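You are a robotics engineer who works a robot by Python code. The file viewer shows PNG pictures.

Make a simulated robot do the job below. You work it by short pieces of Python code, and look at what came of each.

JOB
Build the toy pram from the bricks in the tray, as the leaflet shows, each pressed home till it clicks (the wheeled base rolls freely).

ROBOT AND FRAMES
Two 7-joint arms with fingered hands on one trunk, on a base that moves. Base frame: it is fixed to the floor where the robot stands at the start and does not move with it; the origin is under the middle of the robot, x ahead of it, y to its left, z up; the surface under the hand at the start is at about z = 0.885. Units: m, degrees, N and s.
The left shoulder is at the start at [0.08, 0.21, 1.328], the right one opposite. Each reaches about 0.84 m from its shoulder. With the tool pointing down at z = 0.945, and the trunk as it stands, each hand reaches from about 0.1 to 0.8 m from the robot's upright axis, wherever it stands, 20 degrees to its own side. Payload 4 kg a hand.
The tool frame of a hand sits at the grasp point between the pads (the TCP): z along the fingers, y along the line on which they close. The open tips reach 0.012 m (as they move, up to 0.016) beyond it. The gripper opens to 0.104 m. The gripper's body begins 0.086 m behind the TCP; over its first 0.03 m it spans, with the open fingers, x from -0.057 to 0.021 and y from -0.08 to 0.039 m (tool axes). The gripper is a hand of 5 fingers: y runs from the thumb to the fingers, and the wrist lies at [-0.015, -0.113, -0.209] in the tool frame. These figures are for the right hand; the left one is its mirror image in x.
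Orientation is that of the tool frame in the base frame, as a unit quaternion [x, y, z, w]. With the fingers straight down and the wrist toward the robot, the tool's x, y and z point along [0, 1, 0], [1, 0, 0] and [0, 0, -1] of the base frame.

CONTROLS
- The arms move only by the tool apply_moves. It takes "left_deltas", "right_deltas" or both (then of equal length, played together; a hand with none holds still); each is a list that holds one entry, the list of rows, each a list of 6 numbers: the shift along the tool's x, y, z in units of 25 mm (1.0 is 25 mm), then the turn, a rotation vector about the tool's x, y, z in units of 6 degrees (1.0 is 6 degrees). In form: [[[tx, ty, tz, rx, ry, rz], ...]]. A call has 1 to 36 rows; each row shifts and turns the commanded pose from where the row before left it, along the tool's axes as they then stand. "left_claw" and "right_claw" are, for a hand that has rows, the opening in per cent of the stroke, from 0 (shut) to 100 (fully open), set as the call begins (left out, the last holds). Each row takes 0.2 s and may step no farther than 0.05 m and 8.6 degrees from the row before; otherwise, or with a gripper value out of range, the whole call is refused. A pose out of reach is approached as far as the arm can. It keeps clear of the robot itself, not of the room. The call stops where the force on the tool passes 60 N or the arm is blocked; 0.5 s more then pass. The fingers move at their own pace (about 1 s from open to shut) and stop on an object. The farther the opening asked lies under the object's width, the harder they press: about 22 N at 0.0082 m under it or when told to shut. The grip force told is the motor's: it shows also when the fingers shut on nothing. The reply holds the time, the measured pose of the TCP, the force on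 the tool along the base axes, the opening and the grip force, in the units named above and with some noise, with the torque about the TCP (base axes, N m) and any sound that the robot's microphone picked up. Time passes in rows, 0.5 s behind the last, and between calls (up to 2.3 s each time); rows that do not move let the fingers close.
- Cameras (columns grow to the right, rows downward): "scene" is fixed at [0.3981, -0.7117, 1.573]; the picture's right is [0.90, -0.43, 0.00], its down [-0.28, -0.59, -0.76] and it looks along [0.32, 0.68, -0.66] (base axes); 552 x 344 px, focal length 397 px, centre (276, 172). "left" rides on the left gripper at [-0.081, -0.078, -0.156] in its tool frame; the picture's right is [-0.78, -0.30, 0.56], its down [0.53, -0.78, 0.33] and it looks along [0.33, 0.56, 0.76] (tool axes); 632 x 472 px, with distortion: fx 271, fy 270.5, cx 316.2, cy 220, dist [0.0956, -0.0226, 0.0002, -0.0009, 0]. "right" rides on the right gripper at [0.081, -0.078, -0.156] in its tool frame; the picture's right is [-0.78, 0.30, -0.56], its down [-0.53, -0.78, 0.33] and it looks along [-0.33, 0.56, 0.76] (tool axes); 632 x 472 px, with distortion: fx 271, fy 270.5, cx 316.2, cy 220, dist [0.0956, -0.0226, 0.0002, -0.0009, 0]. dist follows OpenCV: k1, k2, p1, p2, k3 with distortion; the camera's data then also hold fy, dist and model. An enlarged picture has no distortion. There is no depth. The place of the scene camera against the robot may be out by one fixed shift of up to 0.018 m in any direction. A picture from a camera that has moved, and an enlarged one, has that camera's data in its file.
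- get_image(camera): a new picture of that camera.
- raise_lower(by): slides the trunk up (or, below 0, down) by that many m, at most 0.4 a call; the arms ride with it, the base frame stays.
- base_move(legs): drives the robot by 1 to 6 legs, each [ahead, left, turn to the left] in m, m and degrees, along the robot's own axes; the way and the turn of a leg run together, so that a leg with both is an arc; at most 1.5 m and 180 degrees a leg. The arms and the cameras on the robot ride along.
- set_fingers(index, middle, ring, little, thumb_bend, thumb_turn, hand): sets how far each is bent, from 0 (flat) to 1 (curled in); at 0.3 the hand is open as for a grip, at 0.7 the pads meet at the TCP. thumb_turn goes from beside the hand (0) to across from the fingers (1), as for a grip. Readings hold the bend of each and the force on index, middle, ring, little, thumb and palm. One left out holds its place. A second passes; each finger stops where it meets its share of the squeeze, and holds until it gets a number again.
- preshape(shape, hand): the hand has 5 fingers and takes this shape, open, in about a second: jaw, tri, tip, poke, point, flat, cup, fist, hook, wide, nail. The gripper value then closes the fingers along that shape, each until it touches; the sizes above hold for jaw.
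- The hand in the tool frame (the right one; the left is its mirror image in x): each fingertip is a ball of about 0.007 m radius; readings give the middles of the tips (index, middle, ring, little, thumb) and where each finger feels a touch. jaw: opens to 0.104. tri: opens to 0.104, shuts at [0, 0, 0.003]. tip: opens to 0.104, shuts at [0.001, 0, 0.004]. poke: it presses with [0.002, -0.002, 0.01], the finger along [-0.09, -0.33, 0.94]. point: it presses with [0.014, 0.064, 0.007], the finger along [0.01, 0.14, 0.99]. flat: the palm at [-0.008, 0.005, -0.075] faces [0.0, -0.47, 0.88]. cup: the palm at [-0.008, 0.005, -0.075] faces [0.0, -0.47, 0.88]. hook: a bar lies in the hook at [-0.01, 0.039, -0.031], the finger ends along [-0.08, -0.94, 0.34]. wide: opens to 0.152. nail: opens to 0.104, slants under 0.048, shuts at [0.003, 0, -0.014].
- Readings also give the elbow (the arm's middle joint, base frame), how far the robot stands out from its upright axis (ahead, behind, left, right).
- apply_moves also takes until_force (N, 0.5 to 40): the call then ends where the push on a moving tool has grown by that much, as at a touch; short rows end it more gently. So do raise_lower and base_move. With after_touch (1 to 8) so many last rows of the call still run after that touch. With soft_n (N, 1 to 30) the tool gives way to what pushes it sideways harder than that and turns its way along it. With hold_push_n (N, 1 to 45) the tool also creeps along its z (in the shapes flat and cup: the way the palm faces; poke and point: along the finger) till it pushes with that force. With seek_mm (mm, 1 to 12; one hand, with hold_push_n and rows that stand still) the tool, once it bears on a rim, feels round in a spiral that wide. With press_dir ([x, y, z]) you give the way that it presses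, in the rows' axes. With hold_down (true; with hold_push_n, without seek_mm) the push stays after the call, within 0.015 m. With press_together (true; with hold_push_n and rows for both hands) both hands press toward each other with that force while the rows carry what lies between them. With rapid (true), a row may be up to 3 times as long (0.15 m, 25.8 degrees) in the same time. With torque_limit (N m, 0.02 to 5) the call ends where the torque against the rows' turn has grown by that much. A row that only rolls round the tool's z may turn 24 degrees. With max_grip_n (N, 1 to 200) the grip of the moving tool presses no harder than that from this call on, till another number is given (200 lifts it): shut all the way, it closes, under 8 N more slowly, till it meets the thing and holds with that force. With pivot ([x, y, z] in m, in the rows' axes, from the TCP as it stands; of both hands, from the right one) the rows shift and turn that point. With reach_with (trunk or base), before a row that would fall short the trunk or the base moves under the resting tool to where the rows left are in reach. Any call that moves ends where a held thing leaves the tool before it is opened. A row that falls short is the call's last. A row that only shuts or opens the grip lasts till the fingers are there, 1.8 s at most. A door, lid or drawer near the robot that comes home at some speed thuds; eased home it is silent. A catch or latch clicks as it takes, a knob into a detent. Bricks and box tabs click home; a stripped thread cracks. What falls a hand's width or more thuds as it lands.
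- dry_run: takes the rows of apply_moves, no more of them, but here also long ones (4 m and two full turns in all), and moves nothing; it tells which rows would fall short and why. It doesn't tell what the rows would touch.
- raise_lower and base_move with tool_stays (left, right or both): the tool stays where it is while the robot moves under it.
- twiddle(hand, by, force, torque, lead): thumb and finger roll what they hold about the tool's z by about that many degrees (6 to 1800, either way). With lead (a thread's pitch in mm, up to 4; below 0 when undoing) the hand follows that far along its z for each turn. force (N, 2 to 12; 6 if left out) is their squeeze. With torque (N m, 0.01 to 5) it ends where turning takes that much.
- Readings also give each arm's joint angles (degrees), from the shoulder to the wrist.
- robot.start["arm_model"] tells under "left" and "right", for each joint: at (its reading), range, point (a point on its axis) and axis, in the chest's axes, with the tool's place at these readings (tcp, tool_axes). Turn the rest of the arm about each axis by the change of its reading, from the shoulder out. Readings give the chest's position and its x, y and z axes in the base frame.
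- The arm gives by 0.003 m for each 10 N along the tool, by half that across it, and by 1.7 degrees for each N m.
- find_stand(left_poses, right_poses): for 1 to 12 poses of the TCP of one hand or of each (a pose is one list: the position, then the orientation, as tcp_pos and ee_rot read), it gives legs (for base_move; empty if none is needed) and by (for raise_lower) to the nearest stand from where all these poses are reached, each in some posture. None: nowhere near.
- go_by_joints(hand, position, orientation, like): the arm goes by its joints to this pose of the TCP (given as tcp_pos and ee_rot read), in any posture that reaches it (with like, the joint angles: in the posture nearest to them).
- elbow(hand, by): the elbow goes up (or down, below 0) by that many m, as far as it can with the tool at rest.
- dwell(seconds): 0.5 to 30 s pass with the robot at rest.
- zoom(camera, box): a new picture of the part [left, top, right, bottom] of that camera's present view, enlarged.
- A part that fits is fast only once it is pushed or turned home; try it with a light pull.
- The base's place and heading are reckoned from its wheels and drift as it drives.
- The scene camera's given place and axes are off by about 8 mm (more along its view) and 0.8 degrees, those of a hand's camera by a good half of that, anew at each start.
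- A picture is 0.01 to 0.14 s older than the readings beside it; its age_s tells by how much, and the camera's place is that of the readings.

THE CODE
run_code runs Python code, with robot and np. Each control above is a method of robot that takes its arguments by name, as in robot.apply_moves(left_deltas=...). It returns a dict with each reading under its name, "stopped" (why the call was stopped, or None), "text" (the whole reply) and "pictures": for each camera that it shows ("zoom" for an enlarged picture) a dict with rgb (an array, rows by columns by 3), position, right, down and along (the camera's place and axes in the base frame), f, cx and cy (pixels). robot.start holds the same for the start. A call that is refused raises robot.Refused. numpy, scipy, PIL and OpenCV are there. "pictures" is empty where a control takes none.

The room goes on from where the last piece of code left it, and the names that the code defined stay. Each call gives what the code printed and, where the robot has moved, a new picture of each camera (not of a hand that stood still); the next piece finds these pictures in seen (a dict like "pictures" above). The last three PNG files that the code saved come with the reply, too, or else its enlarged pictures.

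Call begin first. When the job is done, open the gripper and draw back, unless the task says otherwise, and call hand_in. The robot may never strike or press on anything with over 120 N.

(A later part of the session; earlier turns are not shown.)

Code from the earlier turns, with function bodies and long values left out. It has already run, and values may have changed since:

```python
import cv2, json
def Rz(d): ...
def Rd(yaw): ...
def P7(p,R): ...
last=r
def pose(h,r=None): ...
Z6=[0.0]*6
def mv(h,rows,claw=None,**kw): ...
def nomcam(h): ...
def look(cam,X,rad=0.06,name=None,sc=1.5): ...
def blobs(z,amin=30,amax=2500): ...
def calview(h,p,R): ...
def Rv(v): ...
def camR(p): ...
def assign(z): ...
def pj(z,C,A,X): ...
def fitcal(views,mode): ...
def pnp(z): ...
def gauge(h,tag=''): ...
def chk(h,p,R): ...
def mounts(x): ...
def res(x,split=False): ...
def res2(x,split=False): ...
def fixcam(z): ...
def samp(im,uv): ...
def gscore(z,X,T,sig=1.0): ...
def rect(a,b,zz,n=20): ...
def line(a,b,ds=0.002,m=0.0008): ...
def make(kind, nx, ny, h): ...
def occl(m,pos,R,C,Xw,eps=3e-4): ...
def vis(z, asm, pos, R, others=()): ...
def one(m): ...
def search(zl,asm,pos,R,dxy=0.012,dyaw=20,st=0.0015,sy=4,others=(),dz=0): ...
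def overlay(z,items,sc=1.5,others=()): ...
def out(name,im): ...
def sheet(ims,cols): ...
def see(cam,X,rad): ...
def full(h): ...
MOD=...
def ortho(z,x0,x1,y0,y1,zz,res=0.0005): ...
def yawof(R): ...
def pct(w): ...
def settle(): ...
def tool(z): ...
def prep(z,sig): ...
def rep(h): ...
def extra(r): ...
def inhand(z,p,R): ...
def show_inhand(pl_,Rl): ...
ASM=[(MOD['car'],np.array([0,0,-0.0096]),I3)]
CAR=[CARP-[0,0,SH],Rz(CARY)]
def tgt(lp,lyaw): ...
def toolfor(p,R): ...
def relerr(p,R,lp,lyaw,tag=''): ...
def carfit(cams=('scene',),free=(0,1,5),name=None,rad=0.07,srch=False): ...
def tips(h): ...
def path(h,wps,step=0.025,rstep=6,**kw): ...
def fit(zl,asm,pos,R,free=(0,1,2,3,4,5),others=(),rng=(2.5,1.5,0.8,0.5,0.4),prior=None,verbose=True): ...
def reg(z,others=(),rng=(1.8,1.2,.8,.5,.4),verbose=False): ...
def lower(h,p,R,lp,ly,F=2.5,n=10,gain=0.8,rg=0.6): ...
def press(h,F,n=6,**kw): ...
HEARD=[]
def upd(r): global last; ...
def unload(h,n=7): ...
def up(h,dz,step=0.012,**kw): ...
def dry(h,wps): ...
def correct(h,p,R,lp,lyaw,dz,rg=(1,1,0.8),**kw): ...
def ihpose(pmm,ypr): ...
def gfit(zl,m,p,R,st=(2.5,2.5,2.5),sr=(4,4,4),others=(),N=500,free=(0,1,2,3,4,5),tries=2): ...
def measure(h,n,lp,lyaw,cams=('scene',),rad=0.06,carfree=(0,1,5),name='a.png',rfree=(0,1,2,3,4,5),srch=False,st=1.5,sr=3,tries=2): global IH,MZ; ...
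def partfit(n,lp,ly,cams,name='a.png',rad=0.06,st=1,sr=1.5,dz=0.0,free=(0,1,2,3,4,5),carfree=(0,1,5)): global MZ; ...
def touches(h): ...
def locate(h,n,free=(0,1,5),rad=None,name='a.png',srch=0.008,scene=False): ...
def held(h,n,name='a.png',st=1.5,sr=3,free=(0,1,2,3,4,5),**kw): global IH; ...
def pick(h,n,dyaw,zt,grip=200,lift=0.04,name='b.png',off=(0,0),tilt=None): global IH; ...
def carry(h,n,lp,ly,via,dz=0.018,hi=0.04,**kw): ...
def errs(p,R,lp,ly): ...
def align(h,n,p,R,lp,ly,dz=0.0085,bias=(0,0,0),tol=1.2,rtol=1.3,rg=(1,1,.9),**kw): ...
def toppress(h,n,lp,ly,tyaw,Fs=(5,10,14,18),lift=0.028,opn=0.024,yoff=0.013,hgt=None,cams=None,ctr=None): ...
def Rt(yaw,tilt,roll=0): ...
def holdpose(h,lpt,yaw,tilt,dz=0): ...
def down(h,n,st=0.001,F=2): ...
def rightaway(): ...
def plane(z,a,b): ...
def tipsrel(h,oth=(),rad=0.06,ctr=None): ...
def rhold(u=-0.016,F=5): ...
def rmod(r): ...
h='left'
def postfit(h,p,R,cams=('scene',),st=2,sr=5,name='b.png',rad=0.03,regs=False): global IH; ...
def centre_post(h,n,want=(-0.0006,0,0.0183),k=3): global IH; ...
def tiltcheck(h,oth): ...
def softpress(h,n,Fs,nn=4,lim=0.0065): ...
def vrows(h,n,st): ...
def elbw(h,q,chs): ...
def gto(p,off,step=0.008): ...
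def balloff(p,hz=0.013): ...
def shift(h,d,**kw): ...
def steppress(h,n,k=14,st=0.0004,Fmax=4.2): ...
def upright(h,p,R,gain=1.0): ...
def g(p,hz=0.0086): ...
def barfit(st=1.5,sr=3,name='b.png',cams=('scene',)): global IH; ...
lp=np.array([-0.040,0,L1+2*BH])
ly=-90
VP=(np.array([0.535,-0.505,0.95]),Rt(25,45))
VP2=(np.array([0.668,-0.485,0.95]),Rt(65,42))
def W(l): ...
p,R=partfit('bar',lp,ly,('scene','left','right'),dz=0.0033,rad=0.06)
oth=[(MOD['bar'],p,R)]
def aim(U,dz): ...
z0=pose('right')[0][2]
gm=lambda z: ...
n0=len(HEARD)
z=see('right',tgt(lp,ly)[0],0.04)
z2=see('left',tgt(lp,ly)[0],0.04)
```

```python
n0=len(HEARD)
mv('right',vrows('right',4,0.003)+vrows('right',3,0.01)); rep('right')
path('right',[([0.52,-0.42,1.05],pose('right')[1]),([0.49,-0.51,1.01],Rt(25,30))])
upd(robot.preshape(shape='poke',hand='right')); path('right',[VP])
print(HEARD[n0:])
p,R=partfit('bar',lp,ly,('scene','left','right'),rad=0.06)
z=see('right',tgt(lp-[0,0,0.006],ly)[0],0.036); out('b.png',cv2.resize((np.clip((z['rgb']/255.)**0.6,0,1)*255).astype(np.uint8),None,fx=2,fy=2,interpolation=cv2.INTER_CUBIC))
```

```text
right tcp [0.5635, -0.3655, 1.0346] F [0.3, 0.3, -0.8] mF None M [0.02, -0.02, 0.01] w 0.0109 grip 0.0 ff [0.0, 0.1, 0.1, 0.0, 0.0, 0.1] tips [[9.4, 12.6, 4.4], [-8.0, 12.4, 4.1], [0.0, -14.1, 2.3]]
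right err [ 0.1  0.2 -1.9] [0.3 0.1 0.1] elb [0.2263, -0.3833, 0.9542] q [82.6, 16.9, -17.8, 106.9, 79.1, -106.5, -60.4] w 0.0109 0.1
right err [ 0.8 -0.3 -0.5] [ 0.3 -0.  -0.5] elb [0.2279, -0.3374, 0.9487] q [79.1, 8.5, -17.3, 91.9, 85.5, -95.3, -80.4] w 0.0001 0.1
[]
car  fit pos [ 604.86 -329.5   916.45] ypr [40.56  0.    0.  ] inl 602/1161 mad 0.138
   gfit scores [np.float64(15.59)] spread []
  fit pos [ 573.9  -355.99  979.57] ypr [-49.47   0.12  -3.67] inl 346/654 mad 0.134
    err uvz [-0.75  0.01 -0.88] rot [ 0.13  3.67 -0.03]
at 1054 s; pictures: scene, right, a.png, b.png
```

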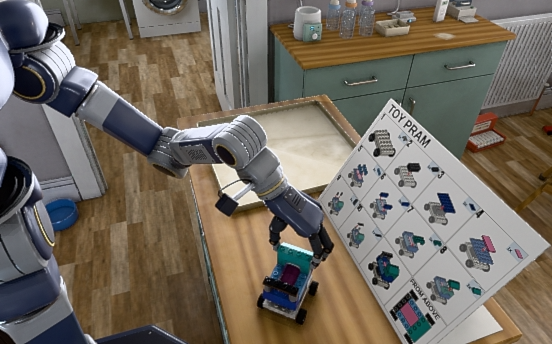

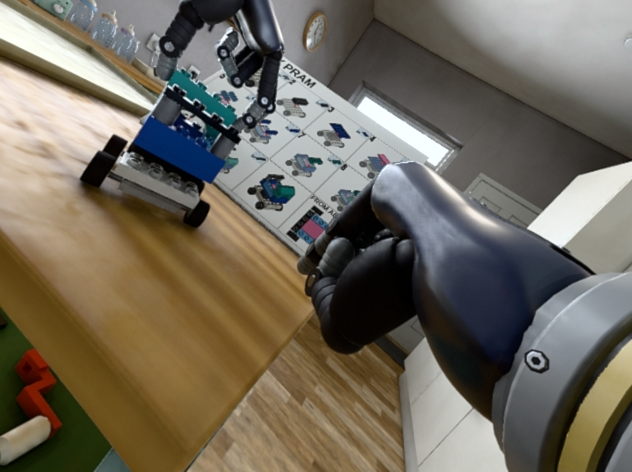

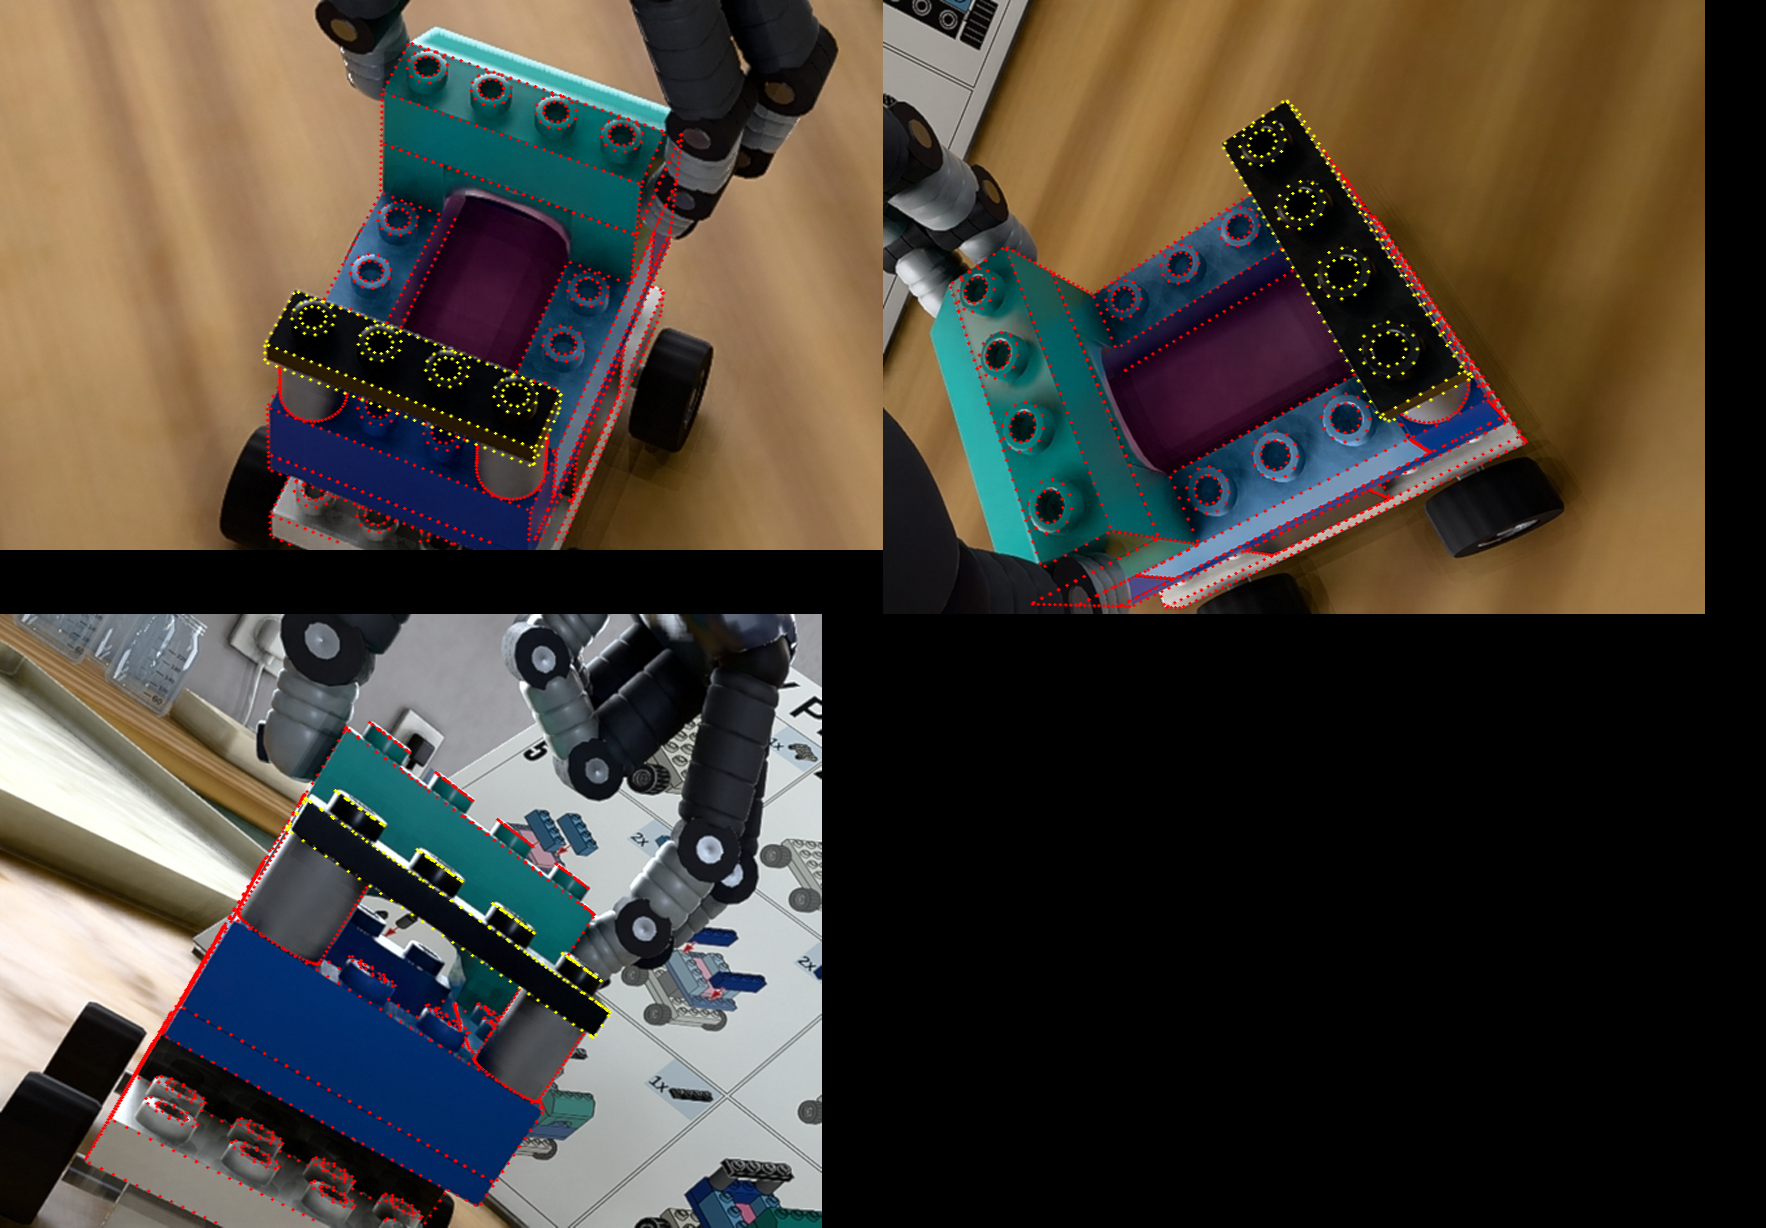

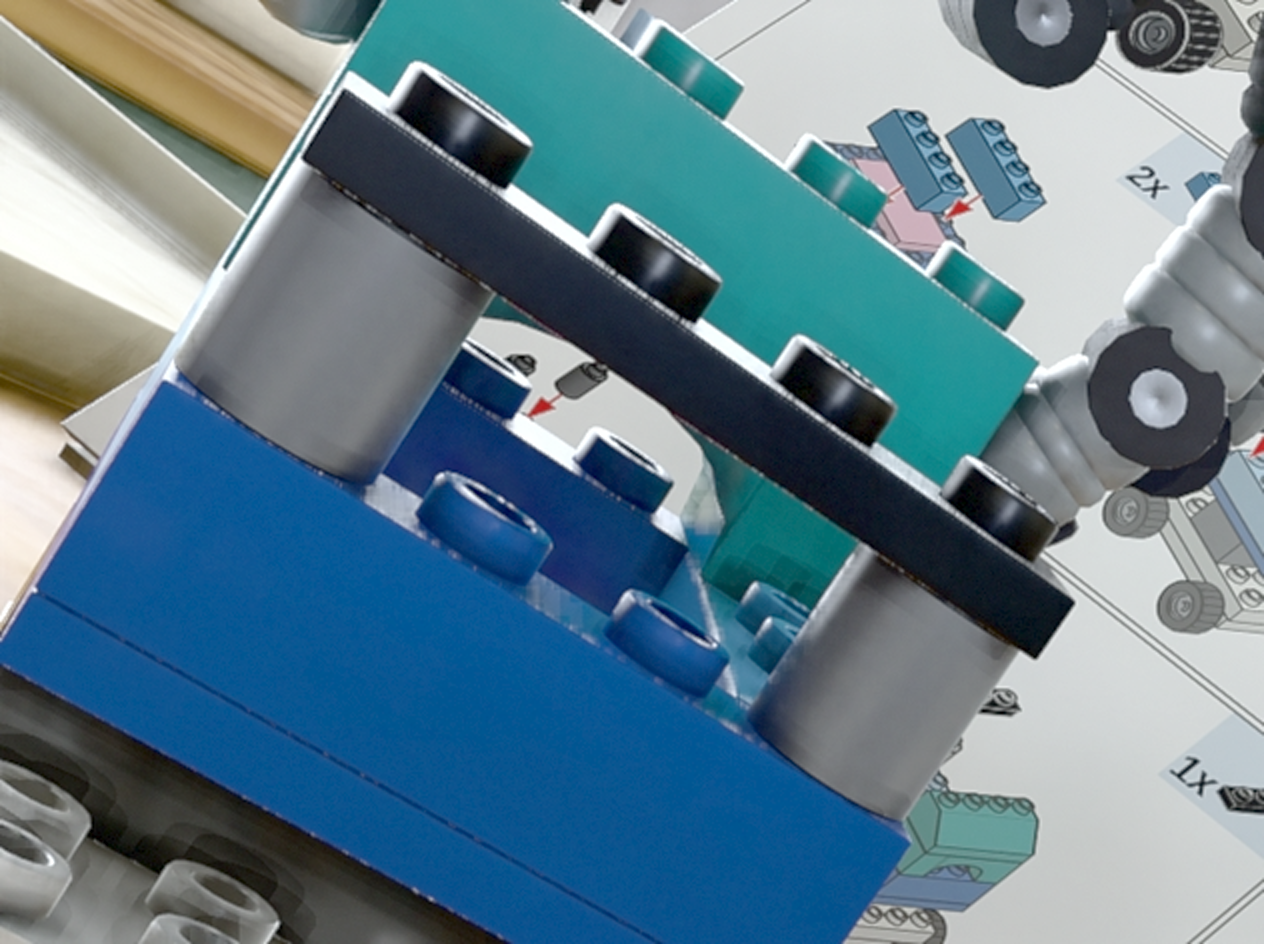

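```python
n0=len(HEARD); ASM.append((MOD['bar'],lp.copy(),Rz(-90)))
mv(h,vrows(h,1,0.0004)+[Z6]*2); rep(h)
mv(h,[Z6]*3,claw=pct(0.068)); mv(h,[Z6]*2,claw=pct(0.082)); tips(h); up(h,0.06)
path('right',[([0.58,-0.53,0.96],Rt(42,43)),VP2])
ctr=CAR[0]+[0,0,0.03]
G=lambda z,s=1.4:cv2.resize((np.clip((z['rgb']/255.)**0.7,0,1)*255).astype(np.uint8),None,fx=s,fy=s,interpolation=cv2.INTER_CUBIC)
zR=see('right',ctr,0.07)
path('right',[([0.58,-0.53,0.96],Rt(42,43)),VP,([0.47,-0.56,0.98],Rt(-5,20))])
TL=(tgt([0.075,0.085,0.075],0)[0],Rt(yawof(CAR[1])-95,32)); chk(h,*TL); r=dry(h,[(pose(h)[0]+[-0.02,0.06,0],pose(h)[1]),TL])
carfit(('scene',),srch=True,name='a.png'); out('b.png',G(zR,2)); print(HEARD[n0:], TL[0])
```

```text
left tcp [0.628, -0.3107, 0.9949] F [-0.7, -0.3, -0.2] mF [-0.57, 0.43, 0.07] M [0.01, 0.03, 0.02] w 0.0617 grip 5.7 ff [2.5, 2.8, 0.1, 0.0, 5.6, 0.0] tips [[-9.4, 35.6, 4.2], [9.3, 35.5, 4.1], [-0.1, -39.0, 4.7]]
   z 0.9949 F -0.1 w 0.0849 [(0, [-8.9, 46.9, 4.2], None, 0.1), (1, [8.0, 47.8, 3.6], None, 0.0), (4, [0.6, -49.8, 3.6], None, 0.0)]
right err [-0.9  0.6  2.4] [-0.4 -0.2  0.2] elb [0.3495, -0.5008, 1.0418] q [47.6, 50.9, -25.3, 36.3, 96.3, -104.5, -98.9] w 0.0001 0.1
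right err [-0.1  0.9 -2.8] [ 0.1 -0.1 -0.5] elb [0.2301, -0.3308, 0.9467] q [81.9, 7.2, -13.4, 118.5, 54.4, -94.6, -50.0] w 0.0001 0.2
left res 0.0 q [ -3.   4. -24. 116.  24. -53. -20.] elb [0.294 0.109 0.945] wrist [ 0.498 -0.039  1.109]
5 every row is in reach
left fingertips at the last pose, as now bent (base frame): [[0.625, -0.256, 1.013], [0.639, -0.247, 1.014], [0.608, -0.173, 1.034], [0.615, -0.163, 1.04], [0.584, -0.183, 0.962]]
  fit pos [ 605.09 -329.27  916.45] ypr [40.57  0.    0.  ] inl 706/1485 mad 0.160
[] [ 0.6066 -0.2162  0.9914]
at 1064 s; pictures: scene, right, left, a.png, b.png
```

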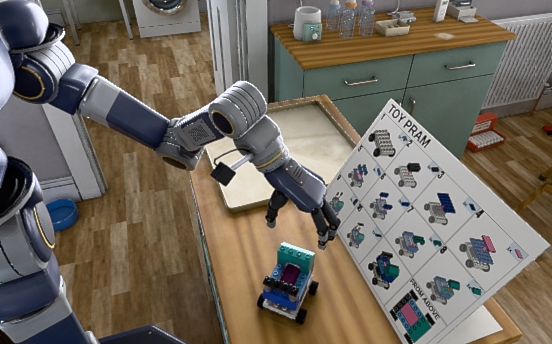

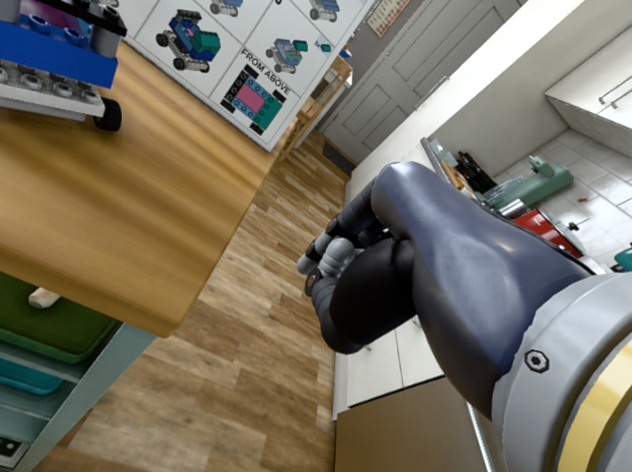

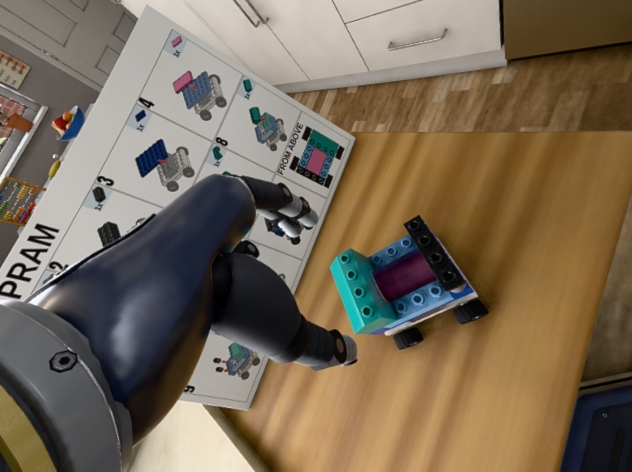

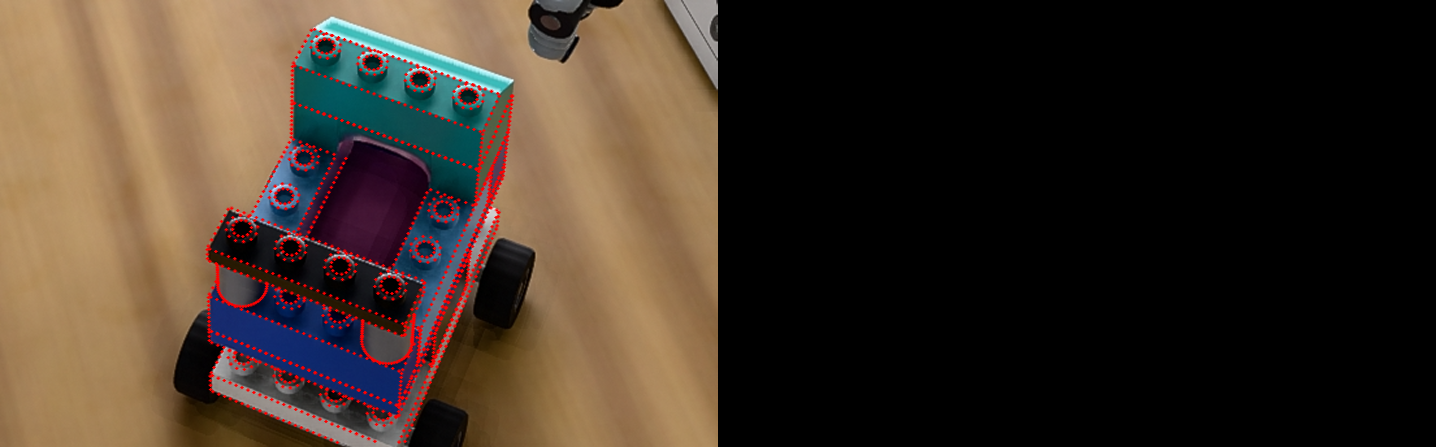

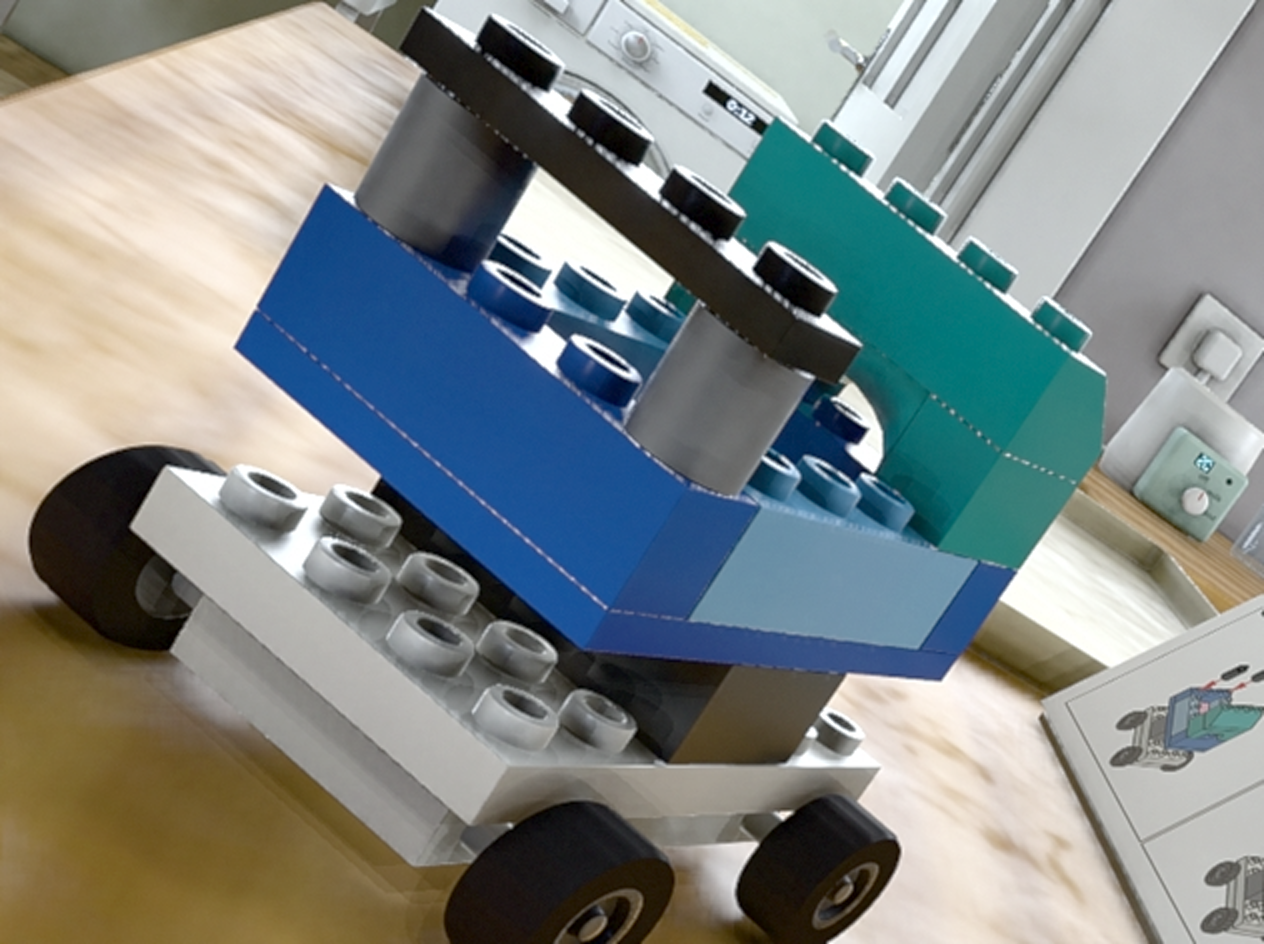

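```python
n0=len(HEARD)
wps=[([0.62,-0.24,1.06],Rt(-55,10)),([0.63,-0.20,1.02],Rt(-55,30))]; r=dry(h,wps); path(h,wps)
zL=see('left',ctr,0.07); out('a.png',G(zL,2))
wps=[([0.60,-0.12,1.07],Rt(-45,15)),([0.58,0.10,1.08],Rt(-20,15))]; r=dry(h,wps); path(h,wps)
upd(robot.preshape(shape='jaw',hand='left')); mv('left',[Z6]*3,claw=100,max_grip_n=200)
path('right',[([0.43,-0.58,1.02],Rd(-35))]); upd(robot.preshape(shape='jaw',hand='right')); mv('right',[Z6]*3,claw=100)
upd(robot.dwell(seconds=3)); carfit(('scene',))
zs=see('scene',ctr,0.085); out('b.png',G(zs,2)); print(HEARD[n0:]); print(HEARD); rep('left'); rep('right')
```

```text
4 every row is in reach
left fingertips at the last pose, as now bent (base frame): [[0.648, -0.24, 1.04], [0.663, -0.231, 1.041], [0.632, -0.158, 1.064], [0.64, -0.148, 1.069], [0.607, -0.166, 0.992]]
left err [-0.4  1.   1.8] [-0.4  0.  -0.2] elb [0.3428, 0.1141, 0.9484] q [10.1, 13.0, -33.6, 116.1, 29.0, -61.9, -17.2] w 0.0849 0.2
7 every row is in reach
left fingertips at the last pose, as now bent (base frame): [[0.621, 0.074, 1.087], [0.628, 0.09, 1.088], [0.569, 0.129, 1.131], [0.57, 0.141, 1.137], [0.536, 0.114, 1.064]]
left err [0.7 0.5 0. ] [ 0.1 -0.   0.2] elb [0.3661, 0.1566, 0.9599] q [40.4, 21.1, -7.2, 142.7, 40.3, -114.2, -10.9] w 0.0849 0.1
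right err [-0.3  0.   1.1] [-0.1 -0.1 -0.1] elb [0.2365, -0.4156, 0.9637] q [77.0, 23.8, -20.7, 126.9, 26.7, -112.0, -9.7] w 0.0001 0.0
  fit pos [ 605.07 -329.31  916.45] ypr [40.57  0.    0.  ] inl 718/1483 mad 0.160
[]
[(312.3, 'heard: click'), (382.7, 'heard: click'), (445.3, 'heard: click'), (489.4, 'heard: click'), (537.6, 'heard: click'), (640.7, 'heard: click'), (697.2, 'heard: click'), (759.7, 'heard: click'), (836.4, 'heard: click'), (921.9, 'heard: click'), (1005.0, 'heard: pop'), (1006.2, 'heard: click'), (1044.0, 'heard: click')]
left tcp [0.5808, 0.1002, 1.0801] F [-0.6, -0.1, 0.2] mF [-0.05, -0.1, -0.05] M [0.02, -0.02, 0.01] w 0.103 grip 0.1 ff [0.0, 0.1, 0.0, 0.0, 0.0, 0.0] tips [[-6.1, 56.9, 3.4], [11.5, 58.4, 4.4], [0.1, -59.1, 2.1]]
right tcp [0.4298, -0.58, 1.0215] F [-0.1, 0.3, 0.3] mF [-0.07, -0.14, 0.24] M [0.01, -0.01, 0.02] w 0.103 grip 0.0 ff [0.1, 0.1, 0.0, 0.0, 0.0, 0.0] tips [[6.0, 56.0, 4.8], [-10.9, 59.5, 4.0], [0.4, -59.9, 2.1]]
at 1078 s; pictures: scene, right, left, a.png, b.png
```

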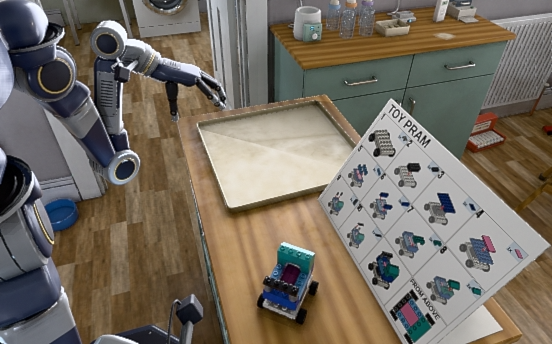

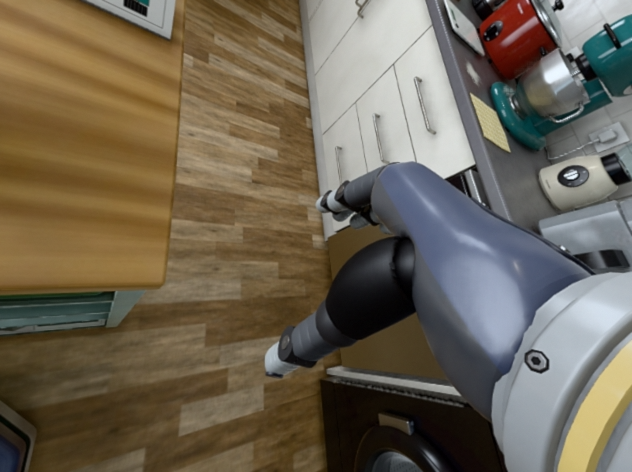

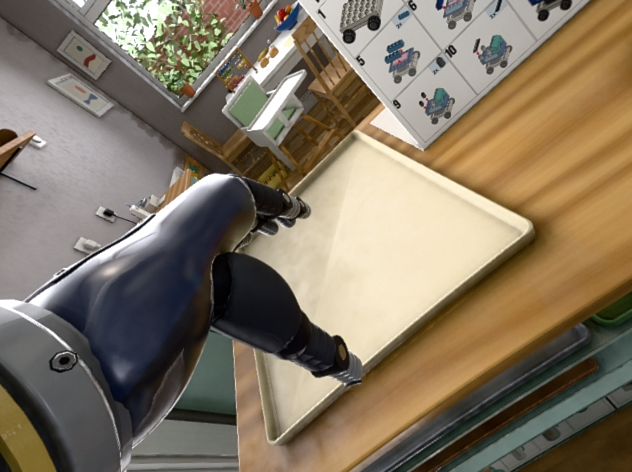

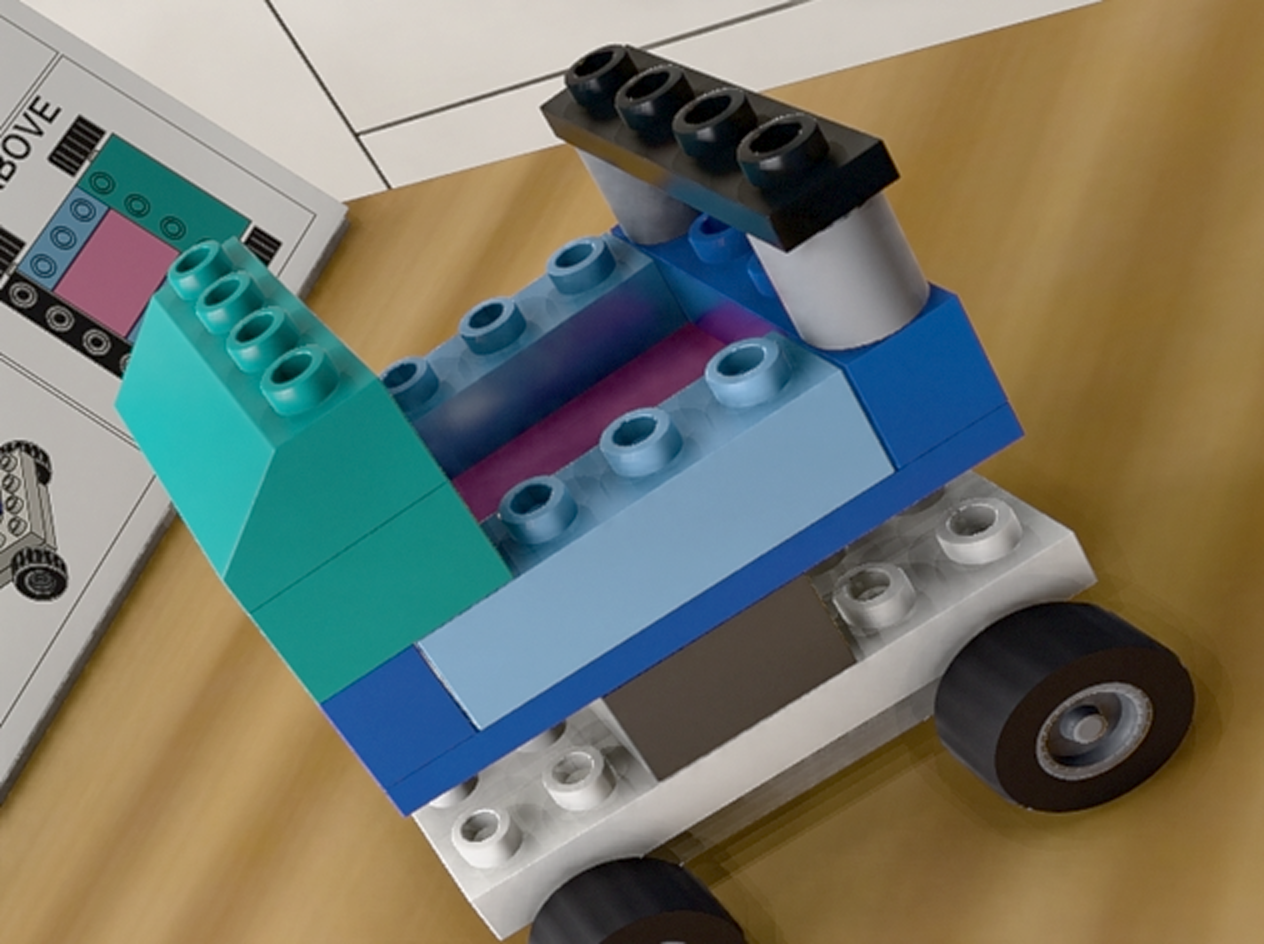

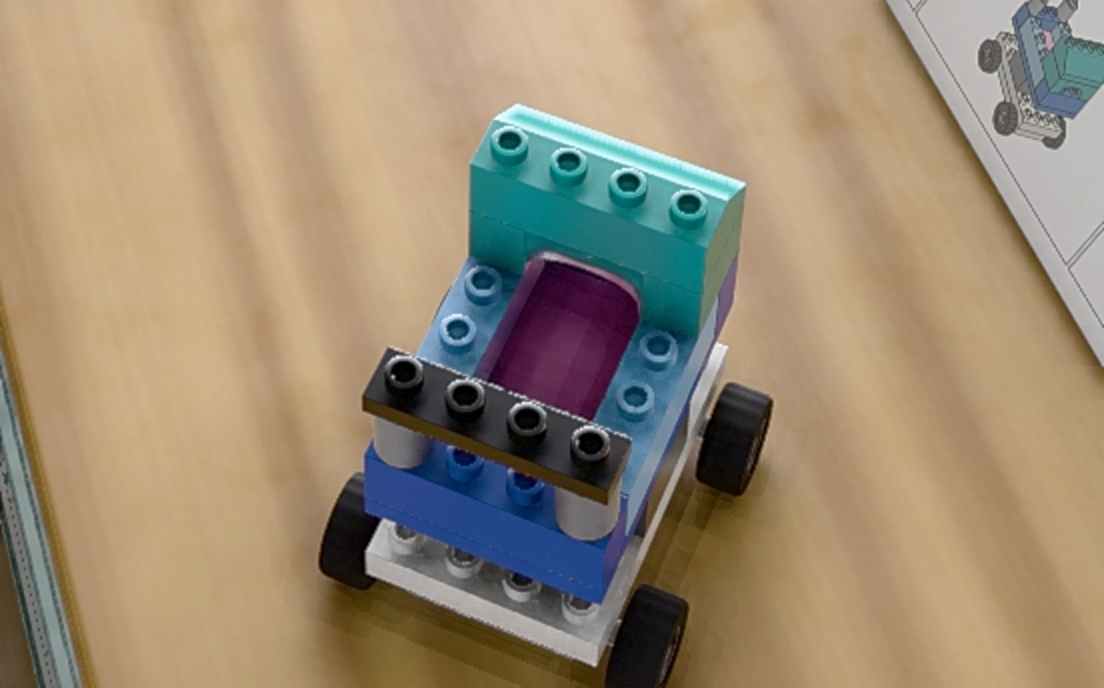

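Request:
hand_in()

```text
Handed in.
```

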